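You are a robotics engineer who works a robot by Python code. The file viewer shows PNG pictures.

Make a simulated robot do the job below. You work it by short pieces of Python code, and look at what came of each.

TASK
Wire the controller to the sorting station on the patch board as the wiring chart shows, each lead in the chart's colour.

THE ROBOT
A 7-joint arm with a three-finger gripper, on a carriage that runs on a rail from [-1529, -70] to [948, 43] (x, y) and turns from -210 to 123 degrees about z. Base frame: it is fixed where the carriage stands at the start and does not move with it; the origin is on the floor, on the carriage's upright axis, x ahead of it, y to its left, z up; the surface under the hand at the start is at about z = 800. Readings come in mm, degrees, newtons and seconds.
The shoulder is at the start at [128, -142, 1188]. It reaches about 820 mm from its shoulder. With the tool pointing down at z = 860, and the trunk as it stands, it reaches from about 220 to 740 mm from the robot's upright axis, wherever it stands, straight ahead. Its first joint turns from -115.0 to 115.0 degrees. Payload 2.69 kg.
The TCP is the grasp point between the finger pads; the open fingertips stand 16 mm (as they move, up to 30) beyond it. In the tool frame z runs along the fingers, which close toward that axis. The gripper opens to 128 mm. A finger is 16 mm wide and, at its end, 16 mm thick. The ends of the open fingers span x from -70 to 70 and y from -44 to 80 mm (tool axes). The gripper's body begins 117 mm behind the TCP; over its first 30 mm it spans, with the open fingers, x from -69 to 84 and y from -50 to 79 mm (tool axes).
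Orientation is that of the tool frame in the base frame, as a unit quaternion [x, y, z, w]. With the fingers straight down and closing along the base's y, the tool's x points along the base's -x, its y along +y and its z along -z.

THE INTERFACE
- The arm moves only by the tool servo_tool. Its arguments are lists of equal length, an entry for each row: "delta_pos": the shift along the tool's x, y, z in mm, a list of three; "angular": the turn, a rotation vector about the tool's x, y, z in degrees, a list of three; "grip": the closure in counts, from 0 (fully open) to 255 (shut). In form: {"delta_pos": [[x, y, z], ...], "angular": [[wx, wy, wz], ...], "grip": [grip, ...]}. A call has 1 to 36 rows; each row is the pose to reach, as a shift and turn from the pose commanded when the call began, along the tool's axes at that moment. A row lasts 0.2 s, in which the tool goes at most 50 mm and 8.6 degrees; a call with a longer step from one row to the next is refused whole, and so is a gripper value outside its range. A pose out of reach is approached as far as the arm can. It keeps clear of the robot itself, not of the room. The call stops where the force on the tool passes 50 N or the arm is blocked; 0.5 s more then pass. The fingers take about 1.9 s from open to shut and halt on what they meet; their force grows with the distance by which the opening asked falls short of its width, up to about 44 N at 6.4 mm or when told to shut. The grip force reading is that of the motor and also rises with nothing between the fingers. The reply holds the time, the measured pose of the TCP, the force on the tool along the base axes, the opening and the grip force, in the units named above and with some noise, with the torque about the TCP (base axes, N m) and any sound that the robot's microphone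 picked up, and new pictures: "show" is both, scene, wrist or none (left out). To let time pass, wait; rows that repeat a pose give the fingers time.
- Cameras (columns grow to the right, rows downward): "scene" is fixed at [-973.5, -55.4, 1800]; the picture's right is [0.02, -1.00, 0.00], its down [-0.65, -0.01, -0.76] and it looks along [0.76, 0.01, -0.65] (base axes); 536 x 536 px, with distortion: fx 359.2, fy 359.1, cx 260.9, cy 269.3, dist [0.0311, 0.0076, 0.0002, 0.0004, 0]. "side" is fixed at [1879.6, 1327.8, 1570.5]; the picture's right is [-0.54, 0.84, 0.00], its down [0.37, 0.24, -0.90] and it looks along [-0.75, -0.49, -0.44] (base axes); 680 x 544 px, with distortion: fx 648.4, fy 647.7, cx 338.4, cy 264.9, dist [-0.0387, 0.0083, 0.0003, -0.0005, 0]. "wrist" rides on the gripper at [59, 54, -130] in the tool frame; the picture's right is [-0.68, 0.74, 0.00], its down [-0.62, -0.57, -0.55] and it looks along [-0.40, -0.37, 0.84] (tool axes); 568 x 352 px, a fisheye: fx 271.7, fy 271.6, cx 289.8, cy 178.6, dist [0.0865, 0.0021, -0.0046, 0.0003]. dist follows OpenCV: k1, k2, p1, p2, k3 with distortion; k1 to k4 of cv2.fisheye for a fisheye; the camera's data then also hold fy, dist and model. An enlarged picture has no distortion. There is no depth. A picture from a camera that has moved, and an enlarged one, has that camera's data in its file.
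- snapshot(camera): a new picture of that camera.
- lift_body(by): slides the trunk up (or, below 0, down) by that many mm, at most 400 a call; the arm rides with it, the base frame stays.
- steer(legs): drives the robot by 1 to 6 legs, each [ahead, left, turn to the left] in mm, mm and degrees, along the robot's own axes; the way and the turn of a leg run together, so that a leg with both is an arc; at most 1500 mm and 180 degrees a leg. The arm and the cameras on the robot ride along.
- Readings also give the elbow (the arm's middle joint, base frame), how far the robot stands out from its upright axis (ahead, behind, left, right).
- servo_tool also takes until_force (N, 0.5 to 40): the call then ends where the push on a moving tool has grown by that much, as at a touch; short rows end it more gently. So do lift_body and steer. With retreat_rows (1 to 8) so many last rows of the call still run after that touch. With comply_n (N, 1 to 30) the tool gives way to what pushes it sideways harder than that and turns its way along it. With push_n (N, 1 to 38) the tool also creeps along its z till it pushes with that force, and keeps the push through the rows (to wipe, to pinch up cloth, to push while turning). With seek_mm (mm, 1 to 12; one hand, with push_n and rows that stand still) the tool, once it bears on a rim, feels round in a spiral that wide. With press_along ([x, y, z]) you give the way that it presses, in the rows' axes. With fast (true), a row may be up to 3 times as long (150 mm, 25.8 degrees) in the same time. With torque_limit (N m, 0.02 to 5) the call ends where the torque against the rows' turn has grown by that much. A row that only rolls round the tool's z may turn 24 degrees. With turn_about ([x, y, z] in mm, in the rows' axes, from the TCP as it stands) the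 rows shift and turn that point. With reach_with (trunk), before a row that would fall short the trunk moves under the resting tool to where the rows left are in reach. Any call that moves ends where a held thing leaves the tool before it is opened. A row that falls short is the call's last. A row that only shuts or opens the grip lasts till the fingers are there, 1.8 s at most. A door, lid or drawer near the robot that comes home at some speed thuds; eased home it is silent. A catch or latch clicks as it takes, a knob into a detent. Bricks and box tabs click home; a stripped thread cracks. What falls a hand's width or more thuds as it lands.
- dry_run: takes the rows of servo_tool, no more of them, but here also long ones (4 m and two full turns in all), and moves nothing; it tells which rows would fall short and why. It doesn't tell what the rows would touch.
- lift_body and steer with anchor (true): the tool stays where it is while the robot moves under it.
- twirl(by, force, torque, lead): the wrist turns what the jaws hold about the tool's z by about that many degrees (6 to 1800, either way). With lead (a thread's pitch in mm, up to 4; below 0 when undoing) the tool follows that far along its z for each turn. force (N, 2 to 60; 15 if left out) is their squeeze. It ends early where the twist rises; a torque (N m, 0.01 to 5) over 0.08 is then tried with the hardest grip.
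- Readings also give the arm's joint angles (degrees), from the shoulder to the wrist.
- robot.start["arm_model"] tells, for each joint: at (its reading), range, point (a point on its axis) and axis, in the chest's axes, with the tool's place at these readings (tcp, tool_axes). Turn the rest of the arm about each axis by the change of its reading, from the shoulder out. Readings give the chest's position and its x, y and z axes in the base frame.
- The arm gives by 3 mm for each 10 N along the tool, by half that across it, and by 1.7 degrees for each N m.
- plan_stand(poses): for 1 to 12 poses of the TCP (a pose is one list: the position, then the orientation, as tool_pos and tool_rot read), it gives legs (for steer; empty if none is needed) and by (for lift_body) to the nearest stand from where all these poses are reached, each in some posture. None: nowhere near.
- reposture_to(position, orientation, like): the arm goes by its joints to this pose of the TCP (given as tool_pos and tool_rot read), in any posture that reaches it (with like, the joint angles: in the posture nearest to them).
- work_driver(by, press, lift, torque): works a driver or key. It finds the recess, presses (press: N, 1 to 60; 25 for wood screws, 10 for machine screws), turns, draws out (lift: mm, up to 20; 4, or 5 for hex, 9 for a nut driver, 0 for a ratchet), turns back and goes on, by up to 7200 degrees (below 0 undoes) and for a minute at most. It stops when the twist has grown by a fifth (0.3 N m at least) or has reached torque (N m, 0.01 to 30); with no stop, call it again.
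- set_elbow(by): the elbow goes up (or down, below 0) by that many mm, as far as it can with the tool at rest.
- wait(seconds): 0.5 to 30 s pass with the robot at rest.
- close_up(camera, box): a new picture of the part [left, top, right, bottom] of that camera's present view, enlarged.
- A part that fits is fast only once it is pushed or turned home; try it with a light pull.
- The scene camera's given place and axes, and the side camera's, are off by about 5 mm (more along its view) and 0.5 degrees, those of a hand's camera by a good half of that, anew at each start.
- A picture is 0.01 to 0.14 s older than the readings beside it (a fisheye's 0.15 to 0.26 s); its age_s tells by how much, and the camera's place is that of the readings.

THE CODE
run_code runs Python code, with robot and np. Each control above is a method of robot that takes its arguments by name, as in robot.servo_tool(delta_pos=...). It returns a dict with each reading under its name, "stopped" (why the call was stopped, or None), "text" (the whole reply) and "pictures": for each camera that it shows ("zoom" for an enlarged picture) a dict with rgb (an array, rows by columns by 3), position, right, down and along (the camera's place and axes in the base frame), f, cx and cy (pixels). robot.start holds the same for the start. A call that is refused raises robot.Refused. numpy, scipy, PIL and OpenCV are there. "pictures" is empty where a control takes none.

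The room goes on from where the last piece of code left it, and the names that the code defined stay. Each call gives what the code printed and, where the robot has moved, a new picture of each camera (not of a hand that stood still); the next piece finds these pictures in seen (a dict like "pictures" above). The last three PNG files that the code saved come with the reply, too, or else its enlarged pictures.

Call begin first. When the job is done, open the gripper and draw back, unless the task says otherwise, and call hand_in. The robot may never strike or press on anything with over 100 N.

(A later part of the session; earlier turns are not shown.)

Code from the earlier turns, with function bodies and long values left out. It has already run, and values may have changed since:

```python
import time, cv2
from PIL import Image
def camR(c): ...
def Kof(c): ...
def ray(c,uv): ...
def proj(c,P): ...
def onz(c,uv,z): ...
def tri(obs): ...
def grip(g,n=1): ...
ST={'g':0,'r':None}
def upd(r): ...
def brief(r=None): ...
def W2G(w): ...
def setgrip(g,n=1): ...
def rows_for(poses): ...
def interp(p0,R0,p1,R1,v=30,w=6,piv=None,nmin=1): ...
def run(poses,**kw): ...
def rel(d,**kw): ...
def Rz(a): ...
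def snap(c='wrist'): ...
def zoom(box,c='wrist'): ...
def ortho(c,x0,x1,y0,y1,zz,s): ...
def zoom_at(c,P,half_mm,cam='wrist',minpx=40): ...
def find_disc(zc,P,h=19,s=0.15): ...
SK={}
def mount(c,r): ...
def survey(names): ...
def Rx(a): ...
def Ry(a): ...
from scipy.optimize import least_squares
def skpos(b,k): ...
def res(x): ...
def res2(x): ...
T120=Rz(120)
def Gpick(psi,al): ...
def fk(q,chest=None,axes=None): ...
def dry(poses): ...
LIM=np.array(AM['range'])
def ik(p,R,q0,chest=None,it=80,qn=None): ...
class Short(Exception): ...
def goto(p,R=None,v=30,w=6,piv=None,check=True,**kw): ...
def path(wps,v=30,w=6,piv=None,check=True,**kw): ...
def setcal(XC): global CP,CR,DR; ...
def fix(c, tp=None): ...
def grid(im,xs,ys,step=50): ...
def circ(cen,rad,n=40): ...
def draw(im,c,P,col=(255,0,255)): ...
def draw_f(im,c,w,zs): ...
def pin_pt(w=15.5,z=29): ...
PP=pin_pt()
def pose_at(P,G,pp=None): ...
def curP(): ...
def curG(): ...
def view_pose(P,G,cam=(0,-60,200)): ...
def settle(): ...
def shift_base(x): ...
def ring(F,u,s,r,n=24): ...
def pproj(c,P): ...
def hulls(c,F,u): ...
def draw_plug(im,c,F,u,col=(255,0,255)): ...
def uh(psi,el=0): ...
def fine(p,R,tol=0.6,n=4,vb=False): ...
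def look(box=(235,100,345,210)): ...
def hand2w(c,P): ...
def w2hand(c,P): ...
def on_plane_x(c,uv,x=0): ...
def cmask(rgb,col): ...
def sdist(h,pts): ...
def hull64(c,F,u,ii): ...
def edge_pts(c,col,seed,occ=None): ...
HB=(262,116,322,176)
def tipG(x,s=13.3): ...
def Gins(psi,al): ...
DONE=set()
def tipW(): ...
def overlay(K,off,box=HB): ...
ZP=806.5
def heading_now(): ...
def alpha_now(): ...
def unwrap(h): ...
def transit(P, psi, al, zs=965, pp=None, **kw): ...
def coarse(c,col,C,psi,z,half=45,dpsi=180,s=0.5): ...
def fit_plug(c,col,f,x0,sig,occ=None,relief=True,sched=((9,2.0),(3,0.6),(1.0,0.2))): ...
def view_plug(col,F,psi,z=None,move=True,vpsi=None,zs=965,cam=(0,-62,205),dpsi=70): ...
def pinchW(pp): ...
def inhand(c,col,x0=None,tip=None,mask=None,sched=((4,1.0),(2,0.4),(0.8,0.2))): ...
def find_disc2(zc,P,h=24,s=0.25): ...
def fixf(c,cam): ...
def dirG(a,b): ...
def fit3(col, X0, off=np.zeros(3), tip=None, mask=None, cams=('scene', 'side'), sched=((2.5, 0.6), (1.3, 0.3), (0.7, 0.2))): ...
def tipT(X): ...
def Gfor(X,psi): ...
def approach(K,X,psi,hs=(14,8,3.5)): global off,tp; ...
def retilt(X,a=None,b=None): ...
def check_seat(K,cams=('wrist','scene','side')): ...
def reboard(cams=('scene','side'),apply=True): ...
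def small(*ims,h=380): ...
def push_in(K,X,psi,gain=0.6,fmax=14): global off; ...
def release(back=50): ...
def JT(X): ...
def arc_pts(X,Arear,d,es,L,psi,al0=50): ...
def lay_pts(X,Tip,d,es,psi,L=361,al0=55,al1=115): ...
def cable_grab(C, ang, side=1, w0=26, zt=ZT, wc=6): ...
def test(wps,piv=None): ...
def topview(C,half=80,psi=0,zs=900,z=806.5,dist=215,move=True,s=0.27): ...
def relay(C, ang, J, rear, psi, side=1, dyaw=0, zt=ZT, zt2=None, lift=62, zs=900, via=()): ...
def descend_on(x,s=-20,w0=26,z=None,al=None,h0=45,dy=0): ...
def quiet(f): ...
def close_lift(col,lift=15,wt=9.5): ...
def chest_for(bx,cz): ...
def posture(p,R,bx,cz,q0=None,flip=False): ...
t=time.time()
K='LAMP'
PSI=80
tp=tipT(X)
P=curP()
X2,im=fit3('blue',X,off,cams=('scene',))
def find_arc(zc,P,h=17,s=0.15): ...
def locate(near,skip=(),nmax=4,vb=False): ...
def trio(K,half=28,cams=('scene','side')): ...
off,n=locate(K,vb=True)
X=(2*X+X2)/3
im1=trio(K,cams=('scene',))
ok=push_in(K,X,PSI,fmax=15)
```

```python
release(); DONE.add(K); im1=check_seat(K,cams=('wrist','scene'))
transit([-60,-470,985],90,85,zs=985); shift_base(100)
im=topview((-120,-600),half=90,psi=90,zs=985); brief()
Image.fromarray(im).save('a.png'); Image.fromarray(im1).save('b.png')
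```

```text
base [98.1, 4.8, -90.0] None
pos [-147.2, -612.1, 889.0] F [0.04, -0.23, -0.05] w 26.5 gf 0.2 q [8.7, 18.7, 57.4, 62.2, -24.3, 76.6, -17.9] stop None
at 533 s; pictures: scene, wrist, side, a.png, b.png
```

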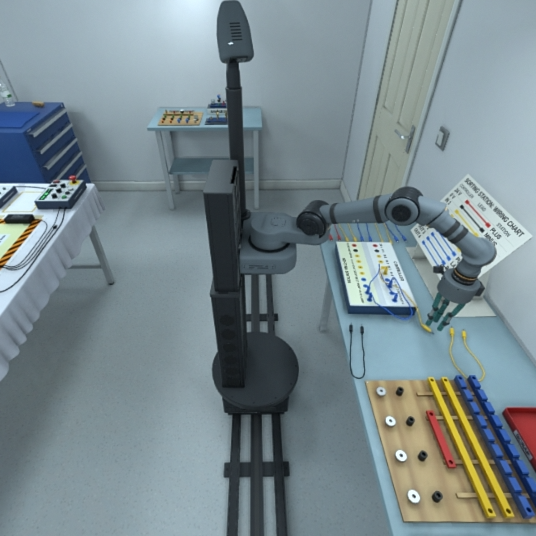

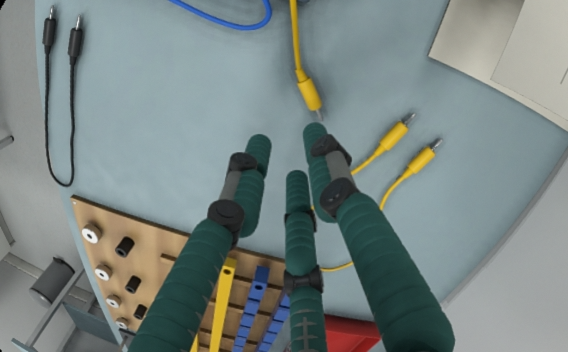

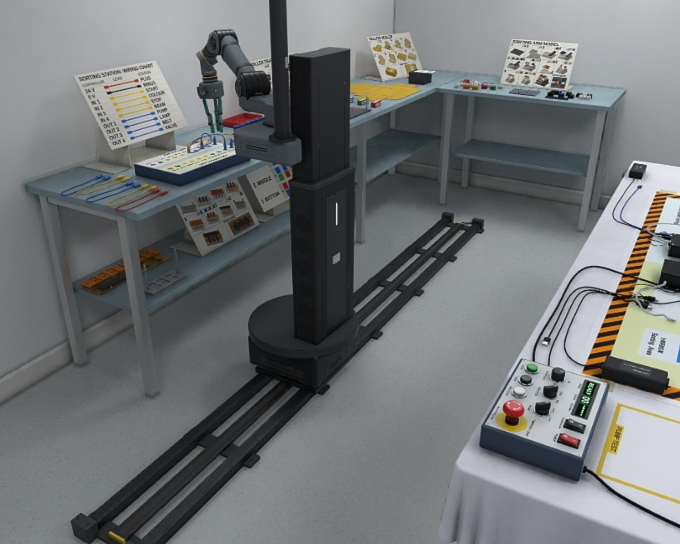

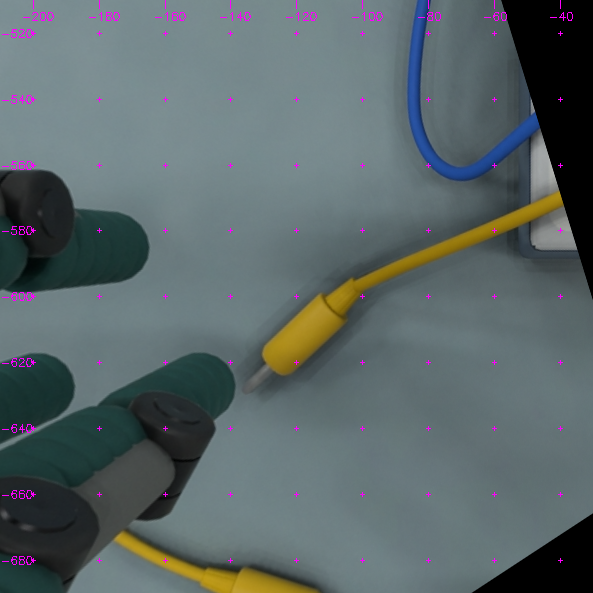

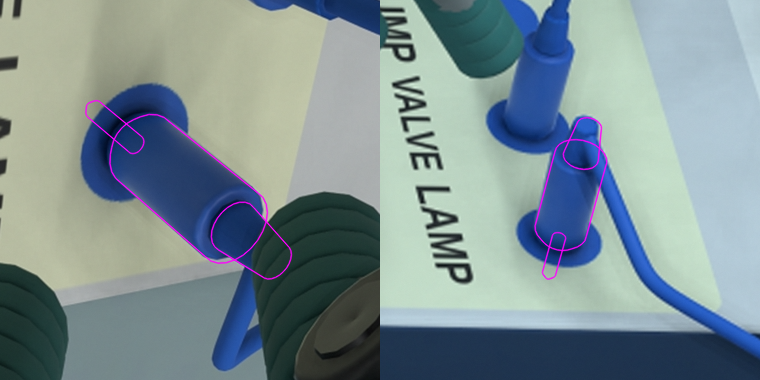

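```python
def grab_top(x,al=65,s=-11,z=None,w0=26):
    e=descend_on(x,s=s,al=al,z=z,w0=w0); setgrip(W2G(19.5),2); setgrip(W2G(12),2); settle(); print('w',ST['r']['grip_width'],'gf',ST['r']['grip_force'])
    if ST['r']['grip_width']<14: raise Exception('no hold')
def put_down(F,psi,al=65,s=-11,z=None,lift=25,via=(),h0=None):
    z=ZP if z is None else z; P0=curP(); h0=unwrap(heading_now()) if h0 is None else h0; P=np.array([F[0],F[1],z])+uh(psi)*s
    wp=[pose_at(P0+[0,0,lift],Gpick(h0,al))]; pts=[P0+[0,0,lift]]+[np.array(v,float) for v in via]+[P+[0,0,lift]]; n=len(pts)-1
    for i in range(n):
        for t in (0.25,0.5,0.75,1): wp.append(pose_at(pts[i]+(pts[i+1]-pts[i])*t,Gpick(h0+(psi-h0)*(i+t)/n,al)))
    path(wp,v=10,w=5,piv=PP); settle(); goto(*pose_at(P+[0,0,8],Gpick(psi,al)),v=4); settle()
    quiet(lambda:rel([0,0,-14],v=1.5,until_force=3)); setgrip(W2G(20),2); setgrip(W2G(26),1); rel([0,0,50],v=10); settle()
shift_base(-250)
x,e,imv=view_plug('yellow',(-126,-620),222,move=False,dpsi=20)
transit(np.array([x[0],x[1],870])-uh(x[2])*11,x[2],70,zs=930); brief()
grab_top(x); im0=look()['rgb']
put_down((-156,-470),100)
x,e,imv2=view_plug('yellow',(-156,-470),100,zs=880,dpsi=60); brief()
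Image.fromarray(small(imv,im0,imv2)).save('a.png')
```

```text
base [-248.9, -10.4, -90.2] None
plug [-125.69 -620.15  223.4 ] score 608 err 0.12 210
pos [-114.7, -608.4, 900.2] F [0.0, -0.1, 0.0] w 26.5 gf 0.0 q [-17.2, -9.6, 36.5, 109.5, -46.8, 39.2, -56.3] stop None
touch along,side,z [ 1.42  0.83 -2.4 ]
w 16.2 gf 14.6
plug [-158.15 -480.35  138.03] score 598 err 0.21 211
pos [-172.8, -505.6, 879.1] F [0.43, 0.02, 0.09] w 26.6 gf 0.1 q [-17.4, 10.5, 34.9, 116.7, -12.7, 44.9, 16.0] stop None
at 576 s; pictures: scene, wrist, side, a.png
```

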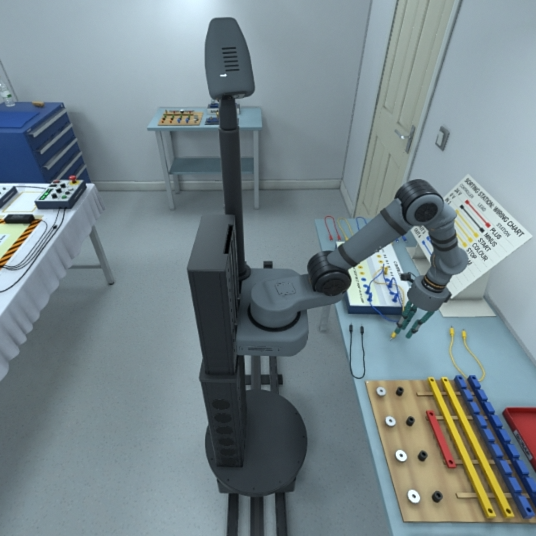

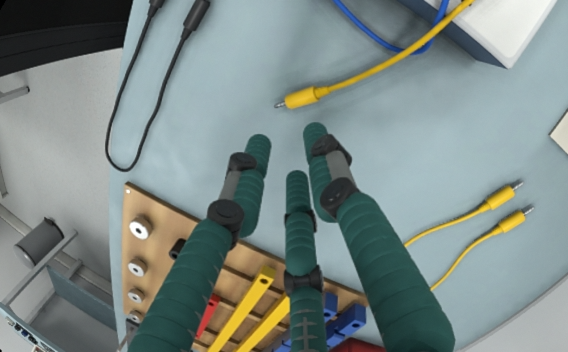

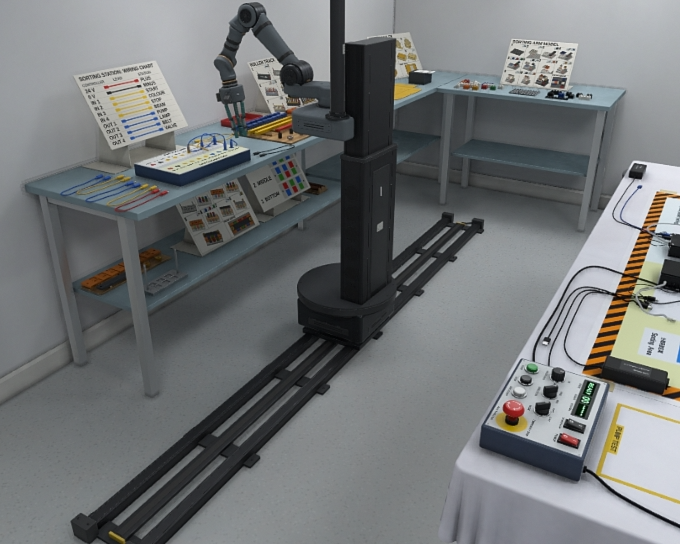

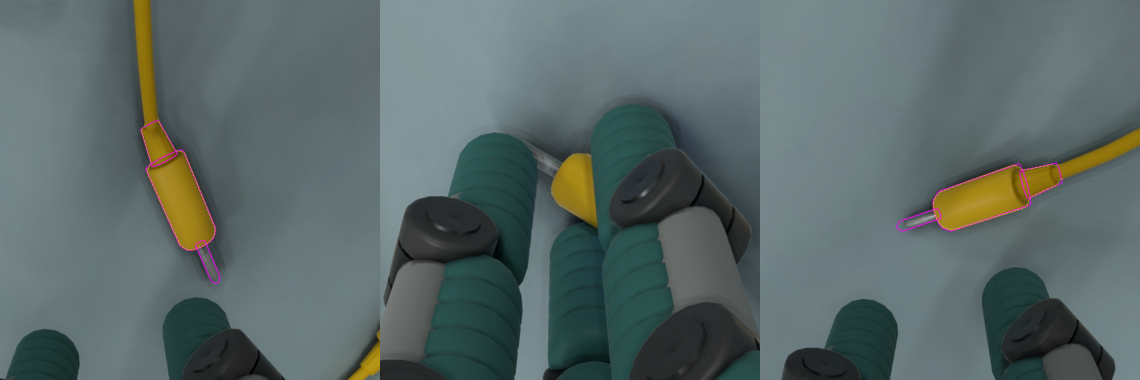

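```python
def clearance(P,psi,al):
    # lowest hand points over the board's outline and over the standing plugs
    G=Gpick(psi,al); pts=[]
    for z in np.arange(-190,-116,8):
        for a in np.radians(np.arange(0,360,10)):
            r=np.interp(np.cos(3*(a-np.pi/2)),[-1,1],[50,62]); pts.append([r*np.cos(a),r*np.sin(a),z])
    for az in (90,210,330):
        for z,rc,rad in [(28,21,8),(10,21,8),(-10,27,13),(-30,25,11),(-52,28,13),(-75,32,9),(-100,38,9),(-115,42,10)]:
            for a in np.radians(np.arange(0,360,30)): pts.append([rc*np.cos(np.radians(az))+rad*np.cos(a),rc*np.sin(np.radians(az))+rad*np.sin(a),z])
    cg=T120.apply(CP)
    for d in np.array(np.meshgrid([-1,0,1],[-1,0,1],[-1,0,1])).reshape(3,-1).T: pts.append(cg+T120.apply(CR.apply(d*[18,18,14]+[0,0,-14])))
    W=np.array(P)+G.apply(np.array(pts)-T120.apply(PP))
    on=(W[:,0]>-56)&(W[:,0]<342)&(W[:,1]>-592)&(W[:,1]<-346); o={}
    o['board']=round(W[on,2].min()-850,1) if on.any() else None
    dm=[(np.min(np.hypot(np.maximum(0,np.hypot(*(W[:,:2]-SK[k][:2]).T)-6),np.maximum(0,W[:,2]-886))).round(1),k) for k in DONE]; o['plug']=min(dm)
    o['chart']=round(min([np.min((W[m,1]+690)*0.87+(W[m,2]-904)*0.5) for m in [(W[:,0]>-85)&(W[:,0]<368)&(W[:,2]>880)] if m.any()]+[999]),1)
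    return o
P=np.array([x[0],x[1],ZP])-21*uh(x[2])
for al in (35,38,40,43): print(al,clearance(P,x[2],al))
shift_base(-170)
e=descend_on(x,s=-21.5,al=40); im0=look()['rgb']; AL=40
X,im=close_lift('yellow'); AL=35; Image.fromarray(small(im0,im)).save('a.png'); brief()
```

```text
35 {'board': np.float64(2.1), 'plug': (np.float64(15.9), 'OUT4'), 'chart': np.float64(26.2)}
38 {'board': np.float64(7.0), 'plug': (np.float64(14.7), 'OUT4'), 'chart': np.float64(34.5)}
40 {'board': np.float64(11.2), 'plug': (np.float64(15.8), 'OUT4'), 'chart': np.float64(40.1)}
43 {'board': np.float64(18.2), 'plug': (np.float64(15.7), 'OUT4'), 'chart': np.float64(48.6)}
base [-174.6, -12.2, -89.9] None
touch along,side,z [-1.78  0.79  0.18]
preload 6.69 w 15.4 15.4 gf 24.8 F [1.44, -0.47, 3.04]
inhand [ 5.89 41.68 31.46] 0.18 pinch s 18.8 offset 4.5 w 15.4
pos [-131.1, -505.2, 843.7] F [0.11, -0.21, -0.12] w 15.4 gf 25.5 q [-16.6, -3.3, 71.7, 69.7, -53.4, 102.9, -19.5] stop None
at 599 s; pictures: scene, wrist, side, a.png
```

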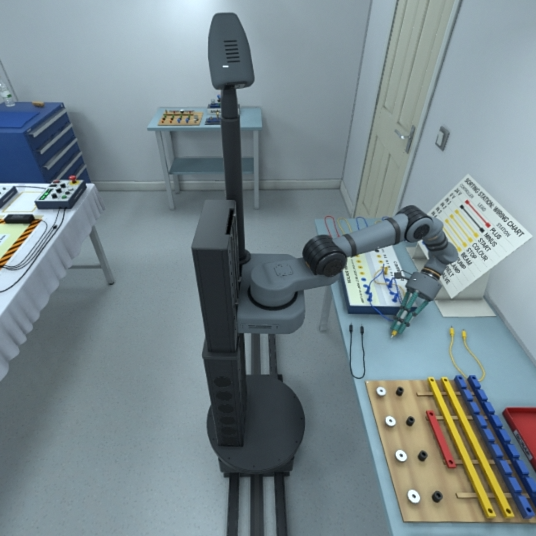

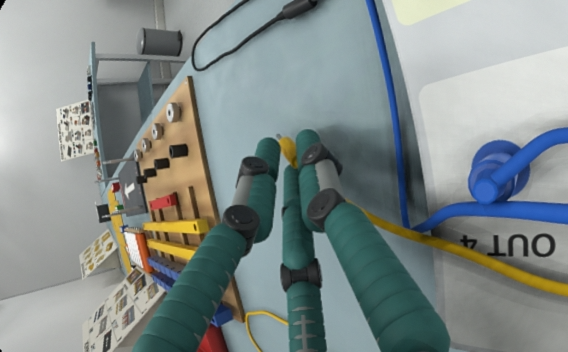

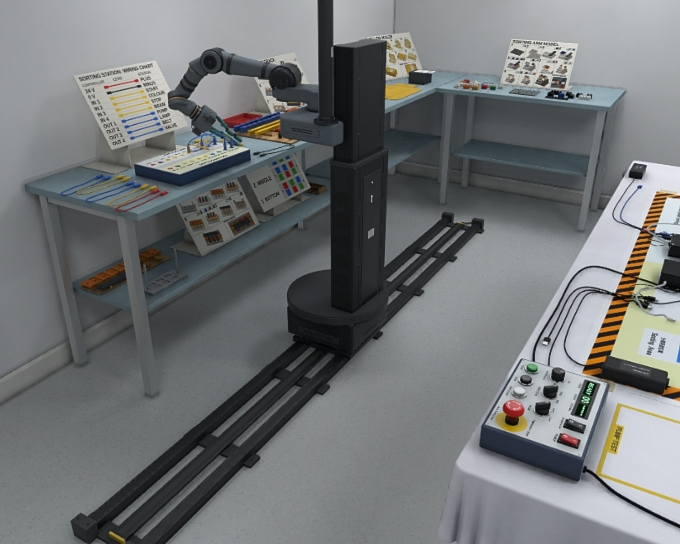

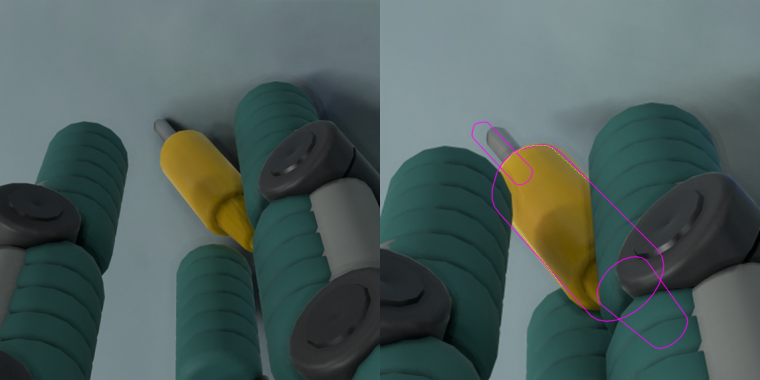

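```python
AL=20
X2,im=fit3('yellow',[0,2.5,43,20,0],np.zeros(3),cams=('scene',),tip=(int(114*568/380),int(135*568/380)),sched=((4,1),(2,0.5),(0.8,0.2))); AL=35
Image.fromarray(np.hstack([im,look(HB)['rgb'][100:480,60:440]])).save('a.png')
```

```text
fit3 [ 0.96  5.02 43.96 25.47  2.38] [116, 76] [0.19, 0.2]
at 599 s; pictures: a.png
```

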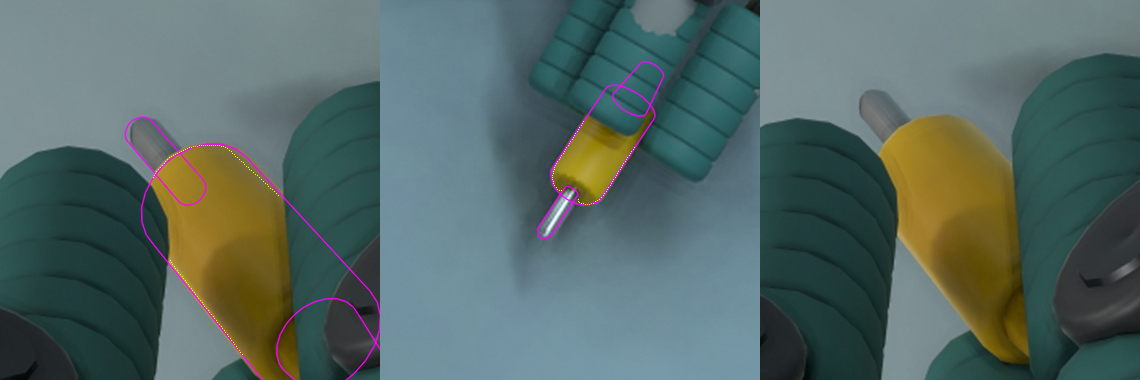

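```python
X=X2; K='BEAM'; PSI=100; tp=tipT(X); P=curP()
wp=[pose_at([P[0],P[1],880],Gpick(135,55)),pose_at([-70,-480,990],Gpick(120,75)),pose_at([110,-450,1000],Gpick(105,100)),pose_at(SK[K]+[0,0,70],Gfor(X,PSI),tp),pose_at(SK[K]+[0,0,24],Gfor(X,PSI),tp)]
print(test(wp,PP))
path(wp[:2],v=12,w=4,piv=PP); shift_base(-140); print(test(wp[2:],PP))
path(wp[2:],v=12,w=4,piv=PP); settle(); brief()
off,n=locate(K,vb=True); AL=25; X2,im=fit3('yellow',X,off); AL=35; Image.fromarray(im).save('a.png')
```

```text
('every row is in reach', [-75.0, 24.0, 25.0, 129.0, -75.0, 18.0, 134.0])
base [-136.0, -4.7, -90.0] None
('every row is in reach', [-82.0, 40.0, 23.0, 132.0, -84.0, 13.0, 137.0])
pos [233.5, -410.6, 928.7] F [0.09, 0.02, 0.56] w 15.4 gf 25.5 q [-83.8, 42.8, 23.2, 131.4, -82.7, 12.7, 135.3] stop None
loc [('BEAM', 1, np.float64(9.56)), ('COLOUR', 0.6, np.float64(9.49)), ('MINUS', 1, np.float64(9.52)), ('START', 0.6, np.float64(9.52))] [ 1.   -1.14 -0.97] res 0.03
fit3 [ 1.05  5.   44.05 25.56  3.23] [148, 56, 70] [0.23, 0.14, 0.18]
at 612 s; pictures: scene, wrist, side, a.png
```

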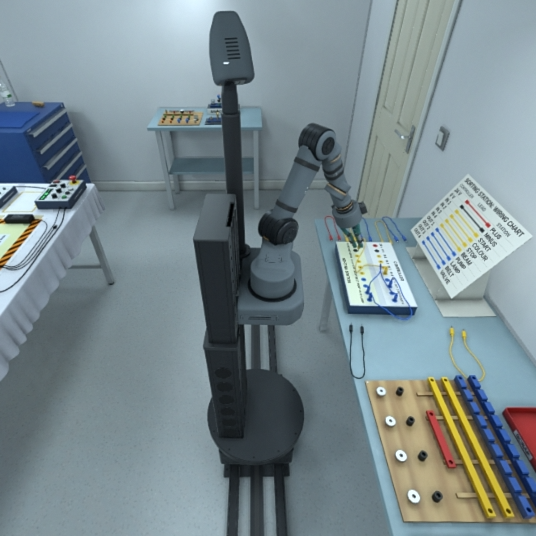

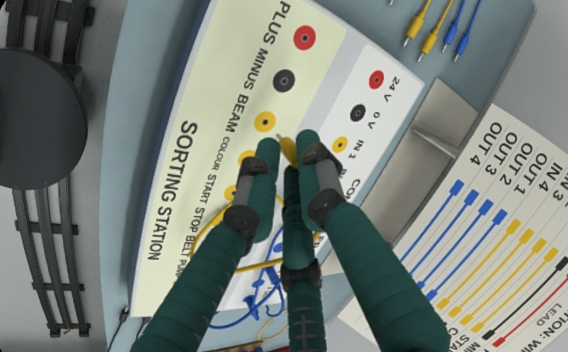

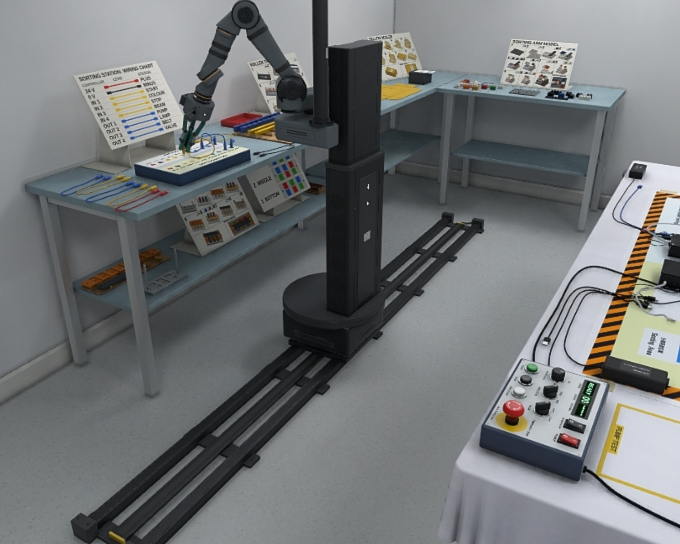

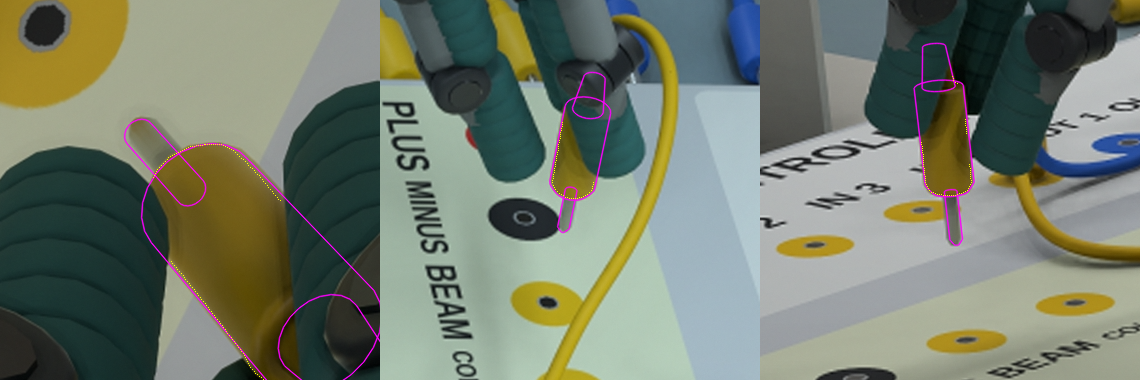

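```python
X=X2
upd(robot.lift_body(by=-50,anchor=True)); shift_base(-215); settle(); brief(); off,n=locate(K,vb=True)
approach(K,X,PSI,hs=(20,14,8,3)); im1=trio(K)
ok=push_in(K,X,PSI,fmax=15); print(ok); Image.fromarray(np.vstack([im1,trio(K)])).save('a.png')
```

```text
base [-211.6, -11.5, -90.0] None
pos [236.2, -409.0, 928.9] F [-0.1, 0.0, -0.16] w 15.4 gf 25.3 q [-71.9, 14.7, 21.6, 117.1, -47.2, 31.5, 102.6] stop None
loc [('BEAM', 1, np.float64(9.57)), ('COLOUR', 0.5, np.float64(9.5)), ('MINUS', 1, np.float64(9.53)), ('START', 0.5, np.float64(9.53))] [ 1.17 -0.58 -0.76] res 0.08
h 20 [ 0.63  0.09 19.73] 4 [0.04, 0.04, 0.02]
h 14 [-0.3   0.28 14.61] 4 [-0.41, 0.0, -0.06]
h 8 [-0.12 -0.53  7.76] 4 [-0.03, 0.0, -0.11]
h 3 [-0.32  0.14  2.81] 4 [-0.01, -0.18, -0.62]
entry [-0.65  0.52 -5.56] [0.22, 0.33, 3.33]
push [ -0.88  -0.87 -14.32] [-1.14, -0.53, 13.34] [-0.21, 0.04, 0.0] 15.4
seated depth [ -0.21  -0.09 -13.63] 4
True
at 628 s; pictures: scene, wrist, side, a.png
```

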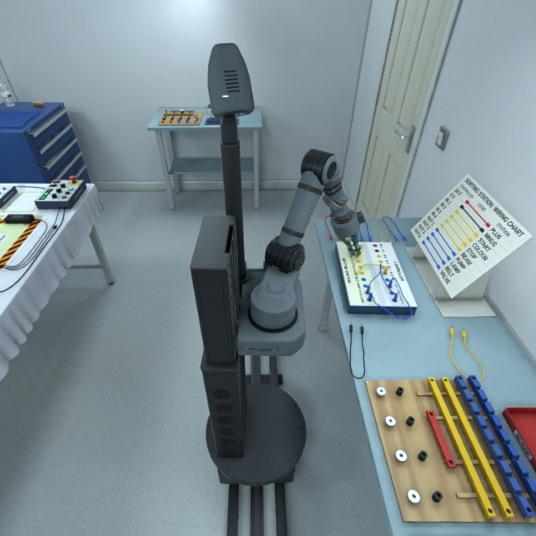

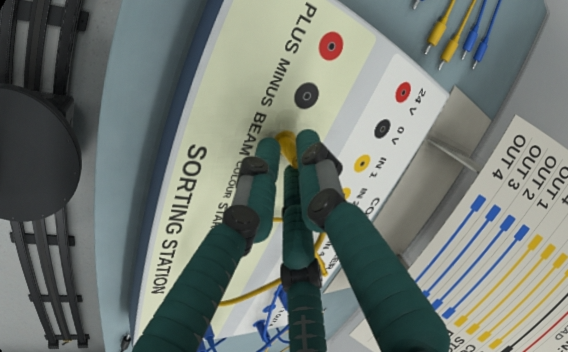

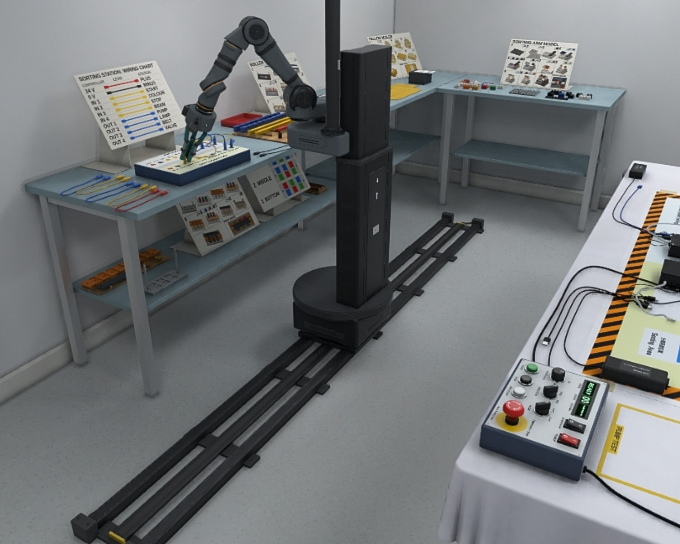

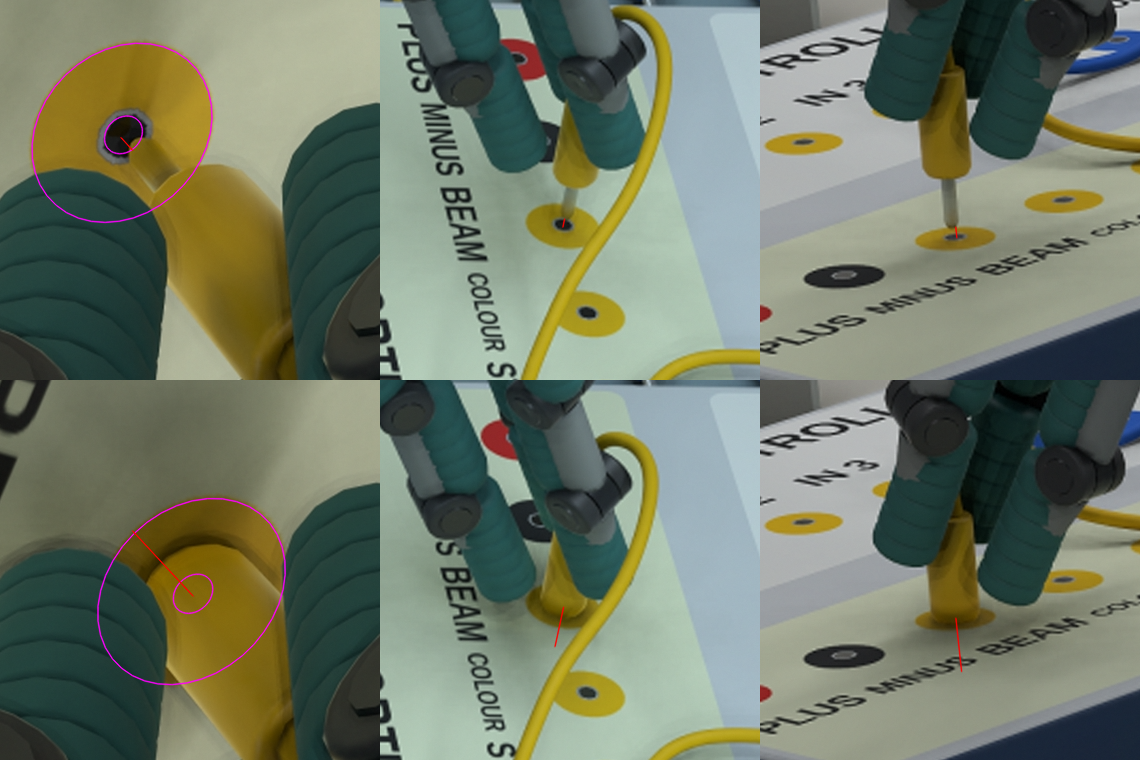

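```python
release(back=70); DONE.add(K); im1=check_seat(K)
upd(robot.lift_body(by=50)); shift_base(-60)
p,R=view_pose([140,-470,850],Gpick(130,85),(0,-95,290)); transit(p+R.apply(PP),130,85,zs=1000); settle(); brief()
c=fix(snap()); z=fix(zoom([90,0,490,200]))
Image.fromarray(grid(*ortho(z,-70,350,-620,-330,850,0.5))).save('a.png')
Image.fromarray(np.hstack([zoom([335,235,425,325],'scene')['rgb'],zoom([135,115,255,195],'side')['rgb'][:536]])).save('b.png')
```

```text
base [-58.7, -0.4, -89.9] None
pos [145.7, -488.1, 1010.5] F [0.21, -0.35, -0.1] w 26.1 gf 0.1 q [-31.5, 7.7, 19.0, 104.4, -21.6, 72.2, -5.2] stop None
at 642 s; pictures: scene, wrist, side, a.png, b.png
```

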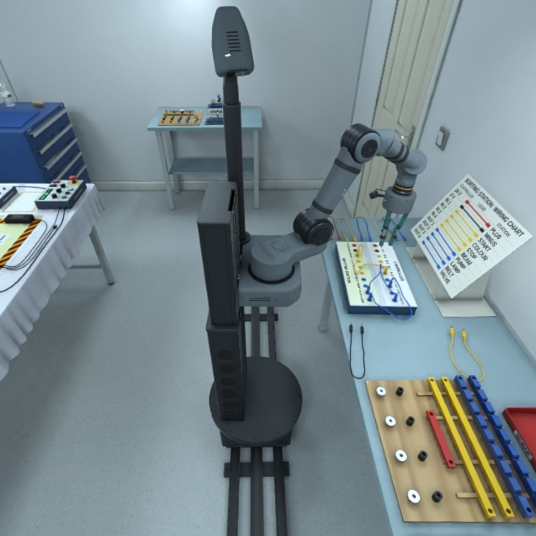

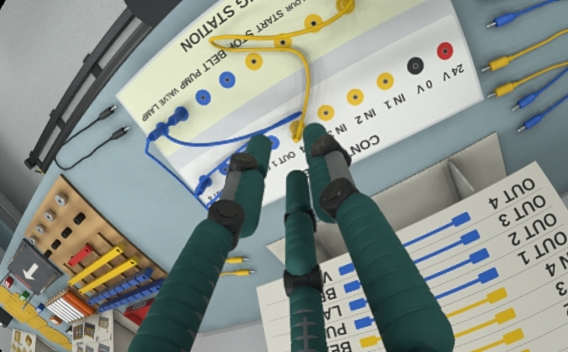

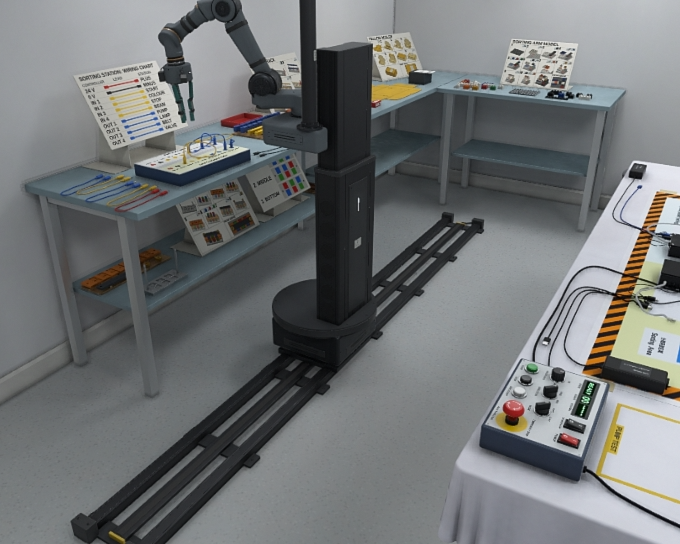

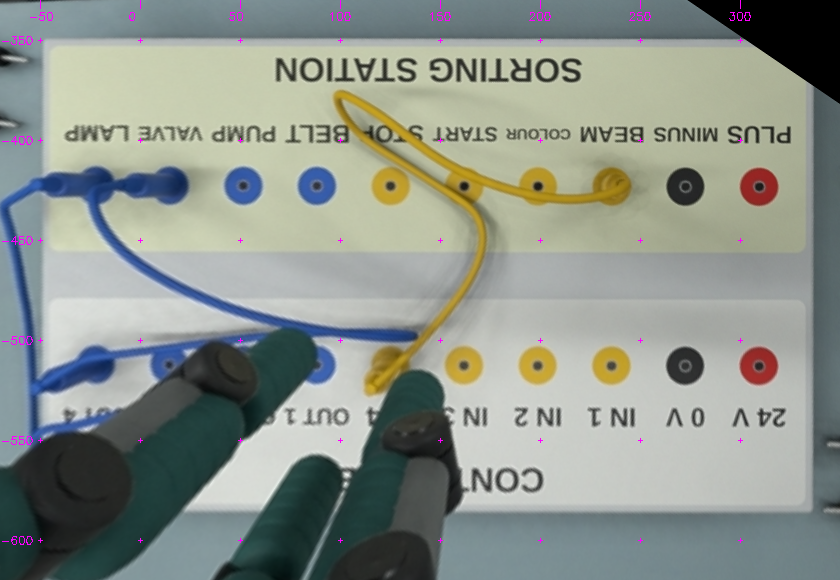

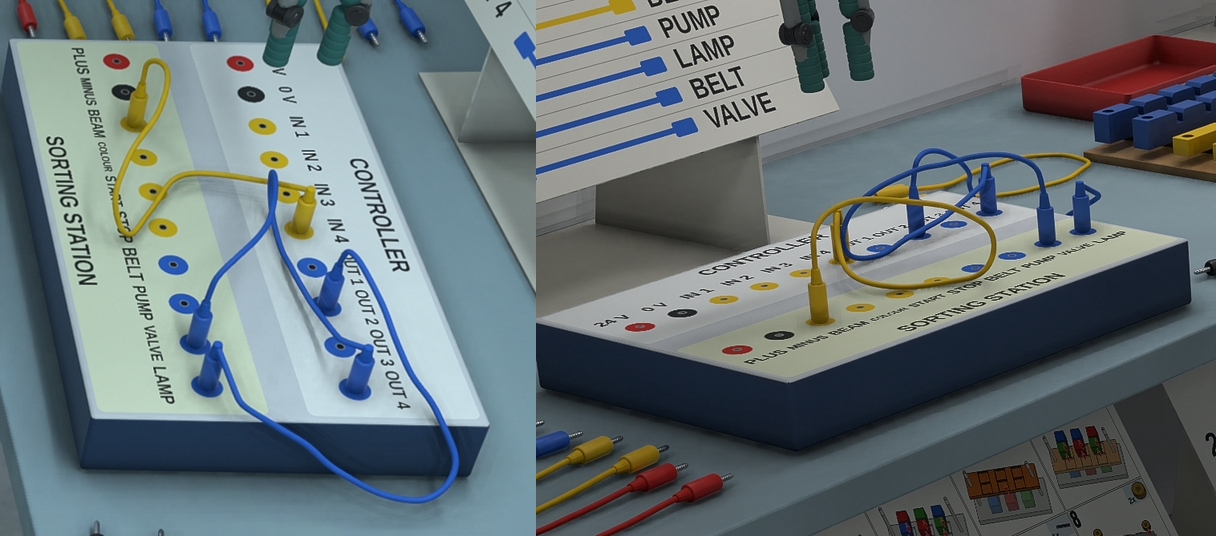

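```python
XN=np.array([0,3,45.5,34.5,0.])
for PSI in (240,270,300):
    p,R=pose_at(SK['OUT3'],Gfor(XN,PSI),tipT(XN))
    print(PSI,clearance(SK['OUT3']+[0,0,21],PSI,124.5))
    for cz in (1125,):
        print('  ',[(dx,None if b is None else (round(b[0]),b[1].round().astype(int).tolist())) for dx in (-300,-150,0,150,300) for b in [posture(p,R,13+dx,cz)]])
print('pick at heading 270')
p,R=pose_at([-160,-560,806],Gpick(270,35))
print([(dx,None if b is None else (round(b[0]),b[1].round().astype(int).tolist())) for dx in (-450,-300,300,450) for b in [posture(p,R,-160+dx,1125)]])
print('pick at heading 180')
for y in (-350,-500,-680):
    p,R=pose_at([430,y,806],Gpick(180,35))
    print(y,[(bx,None if b is None else (round(b[0]),b[1].round().astype(int).tolist())) for bx in (250,400,550) for b in [posture(p,R,bx,1125)]])
```

```text
240 {'board': np.float64(0.9), 'plug': (np.float64(3.6), 'OUT4'), 'chart': np.float64(67.4)}
   [(-300, (36, [-5, -18, 61, 62, -1, 96, -136])), (-150, (24, [7, -17, 55, 75, -6, 93, -148])), (0, (10, [17, -11, 57, 72, -17, 100, -162])), (150, (3, [10, 15, 70, 42, -43, 128, 169])), (300, (-474, [41, -11, 82, 14, -66, 156, 144]))]
270 {'board': np.float64(0.9), 'plug': (np.float64(4.9), 'OUT2'), 'chart': np.float64(49.3)}
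   [(-300, (-142, [-22, -4, 83, 14, -46, 150, 172])), (-150, (-51, [-3, -13, 64, 56, -28, 114, -172])), (0, (1, [-12, 16, 61, 62, -38, 111, 171])), (150, (19, [3, 13, 68, 46, -51, 122, 153])), (300, (-283, [16, 12, 82, 15, -75, 146, 122]))]
300 {'board': np.float64(0.9), 'plug': (np.float64(3.6), 'OUT2'), 'chart': np.float64(33.8)}
   [(-300, (-278, [-23, -12, 82, 14, -65, 158, 148])), (-150, (9, [-26, 5, 64, 55, -44, 116, 163])), (0, (12, [-17, 12, 57, 71, -45, 101, 160])), (150, (23, [-8, 18, 58, 69, -51, 98, 149])), (300, (31, [8, 14, 68, 46, -61, 107, 130]))]
pick at heading 270
[(-450, (57, [-23, -55, 69, 90, -103, 63, -12])), (-300, (33, [3, -79, 64, 114, -119, 64, 10])), (300, (25, [12, 57, 63, 122, 96, 67, 7])), (450, (55, [29, 42, 69, 90, 77, 60, 39]))]
pick at heading 180
-350 [(250, (51, [-35, -28, 67, 96, -47, 83, -2])), (400, (26, [-12, -45, 63, 121, -50, 60, 17])), (550, (15, [20, -67, 63, 132, -66, 52, 30]))]
-500 [(250, (45, [-36, -10, 79, 60, -68, 105, -30])), (400, (54, [-16, -21, 68, 93, -68, 79, -8])), (550, (39, [4, -29, 65, 108, -80, 68, 3]))]
-680 [(250, (-764, [-25, -12, 95, 18, -85, 122, -60])), (400, (-276, [-17, -8, 96, 19, -86, 115, -63])), (550, (18, [-10, -1, 90, 34, -83, 95, -55]))]
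at 642 s; pictures: none, as the robot has not moved
```

```python
def pick(col,F,psi,zs=985,s=-20,al=35,dpsi=40,w0=26,z=None,vpsi=None,move=True):
    global AL
    x,e,imv=view_plug(col,F,psi,zs=zs,dpsi=dpsi,z=z,vpsi=vpsi,move=move); ST['x']=x; Image.fromarray(imv).save('a.png')
    if e>0.3: raise Exception('poor fit')
    P=np.array([x[0],x[1],ZP if z is None else z])+s*uh(x[2]); cl=clearance(P,x[2],al); print(cl)
    if (cl['board'] is not None and cl['board']<(4 if z is None else -2)) or cl['plug'][0]<3 or cl['chart']<12: raise Exception('tight')
    descend_on(x,s=s,al=al,w0=w0,z=z); im0=look()['rgb']; AL=al
    X,im=close_lift(col); AL=35; Image.fromarray(small(imv,im0,im)).save('a.png'); brief(); return X
shift_base(250); transit([420,-480,985],180,80,zs=1000); shift_base(470)
X=pick('blue',(406,-523),180)
```

```text
base [249.1, 12.3, -89.7] None
base [476.2, 24.1, -89.8] None
plug [ 403.5  -523.21  177.37] score 596 err 0.13 210
{'board': None, 'plug': (np.float64(187.7), 'BEAM'), 'chart': 999}
touch along,side,z [0.29 0.56 0.48]
preload 2.81 w 16.0 15.8 gf 24.0 F [0.24, -0.03, -0.11]
inhand [ 2.98 45.36 35.24] 0.08 pinch s 20.4 offset -1.26 w 15.8
pos [439.8, -524.6, 843.8] F [0.09, 0.35, -0.6] w 15.8 gf 23.8 q [-18.5, -3.8, 65.6, 97.2, -76.8, 75.3, -8.4] stop None
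at 678 s; pictures: scene, wrist, side, a.png
```

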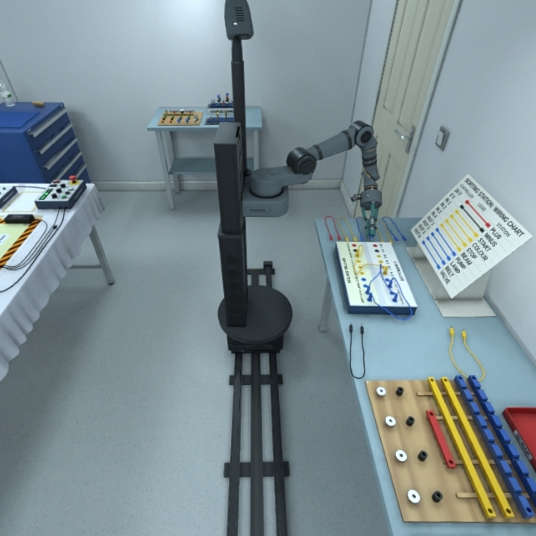

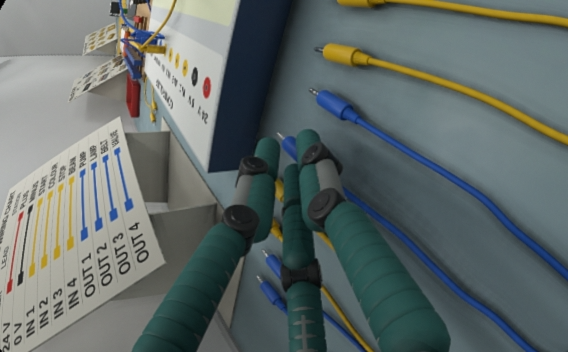

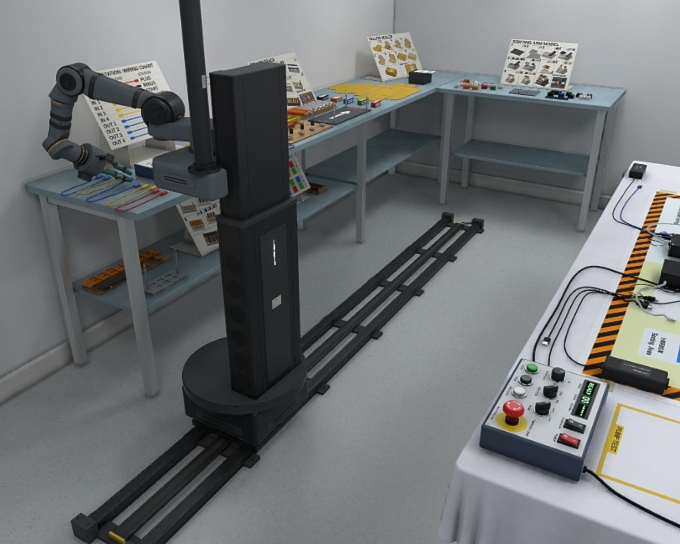

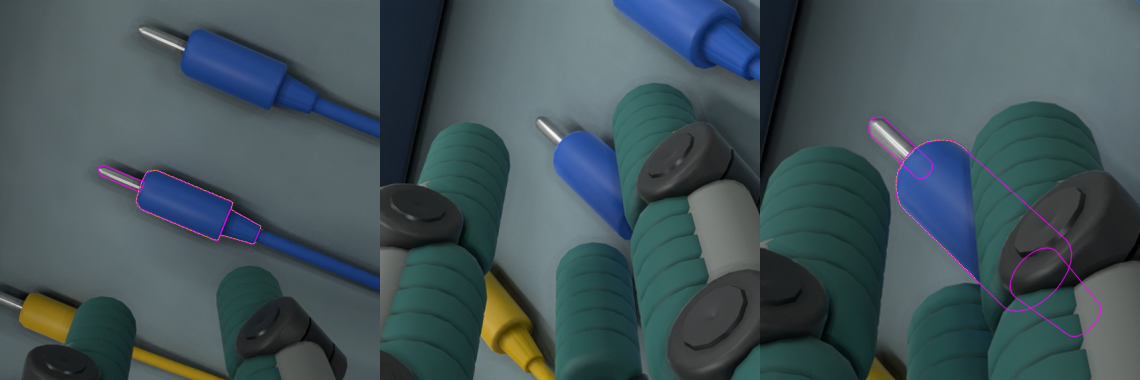

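```python
def hoist(x,y,psi,ztop=1385):
    P=curP()
    path([pose_at([P[0],P[1],860],Gpick(psi,42)),pose_at([x,y,930],Gpick(psi,50)),pose_at([x,y,1060],Gpick(psi,62))],piv=PP,v=12,w=4)
    by=min(ST['r']['trunk travel left (down, up)'][1]-5,ztop-1060); upd(robot.lift_body(by=by,until_force=5))
    path([pose_at([x,y,ztop],Gpick(psi,62))],piv=PP,v=10); upd(robot.wait(seconds=1.5)); brief()
hoist(450,-490,180)
Image.fromarray(np.hstack([zoom([300,120,460,280],'scene')['rgb'],zoom([20,20,270,220],'side')['rgb'][:536]])).save('a.png')
```

```text
pos [457.7, -490.8, 1413.5] F [-0.02, -0.3, -0.16] w 15.8 gf 24.1 q [-14.1, 0.0, 7.4, 88.0, -63.5, 111.6, -81.1] stop None
at 705 s; pictures: scene, wrist, side, a.png
```

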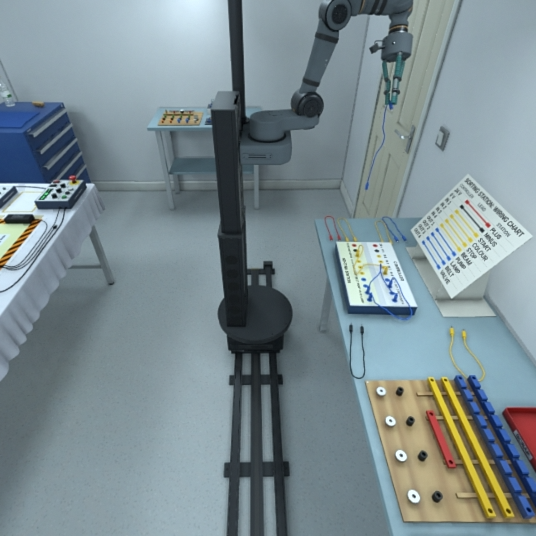

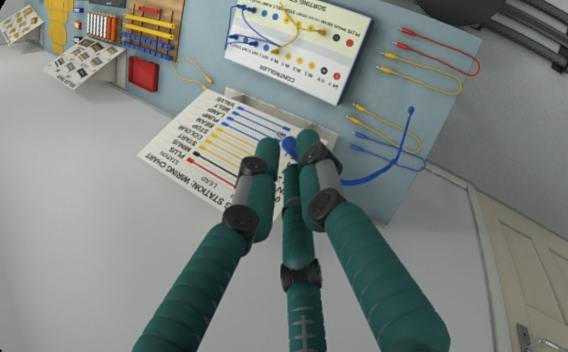

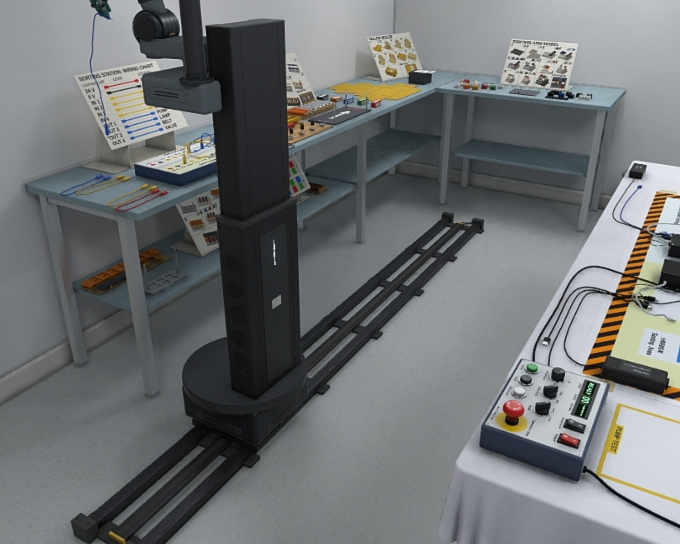

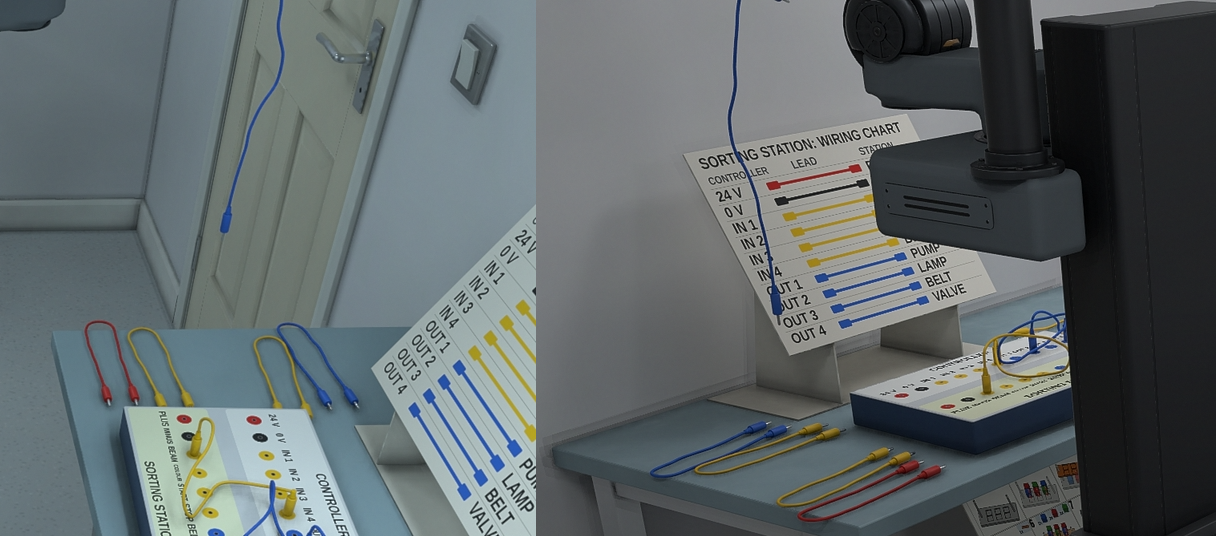

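```python
def drive(x):
    dx=x-ST['r']['robot x, y, heading'][0]; r=upd(robot.steer(legs=[[-0.0456*dx,dx,0]])); print('base',r['robot x, y, heading'],r['stopped']); return r
drive(-130); brief()
path([pose_at([-200,-520,1370],Gpick(130,70)),pose_at([-250,-520,1330],Gpick(80,75))],piv=PP,v=10,w=4); upd(robot.wait(seconds=2)); brief()
def hang_tip(col,C,zs=(800,1000)):
    # lowest coloured blob near C in the scene and side pictures
    obs=[];ims=[]
    for cam in ('scene','side'):
        c=fixf(snap(cam),cam); z=fixf(zoom_at(c,C,110,cam),cam); ims.append(z); 
    return ims
zz=hang_tip('blue',[-260,-530,940]); Image.fromarray(np.hstack([z['rgb'][:536] for z in zz])).save('a.png')
```

```text
base [-129.8, -2.8, -89.5] None
pos [-145.5, -517.6, 1412.7] F [-1.0, 0.0, -0.7] w 15.8 gf 24.0 q [-14.1, 0.0, 7.4, 88.0, -63.5, 111.6, -81.1] stop None
pos [-249.1, -518.8, 1361.5] F [0.11, -0.25, -0.33] w 15.8 gf 23.7 q [-4.9, 26.8, 26.8, 66.1, -48.3, 127.2, -26.8] stop None
at 718 s; pictures: scene, wrist, side, a.png
```

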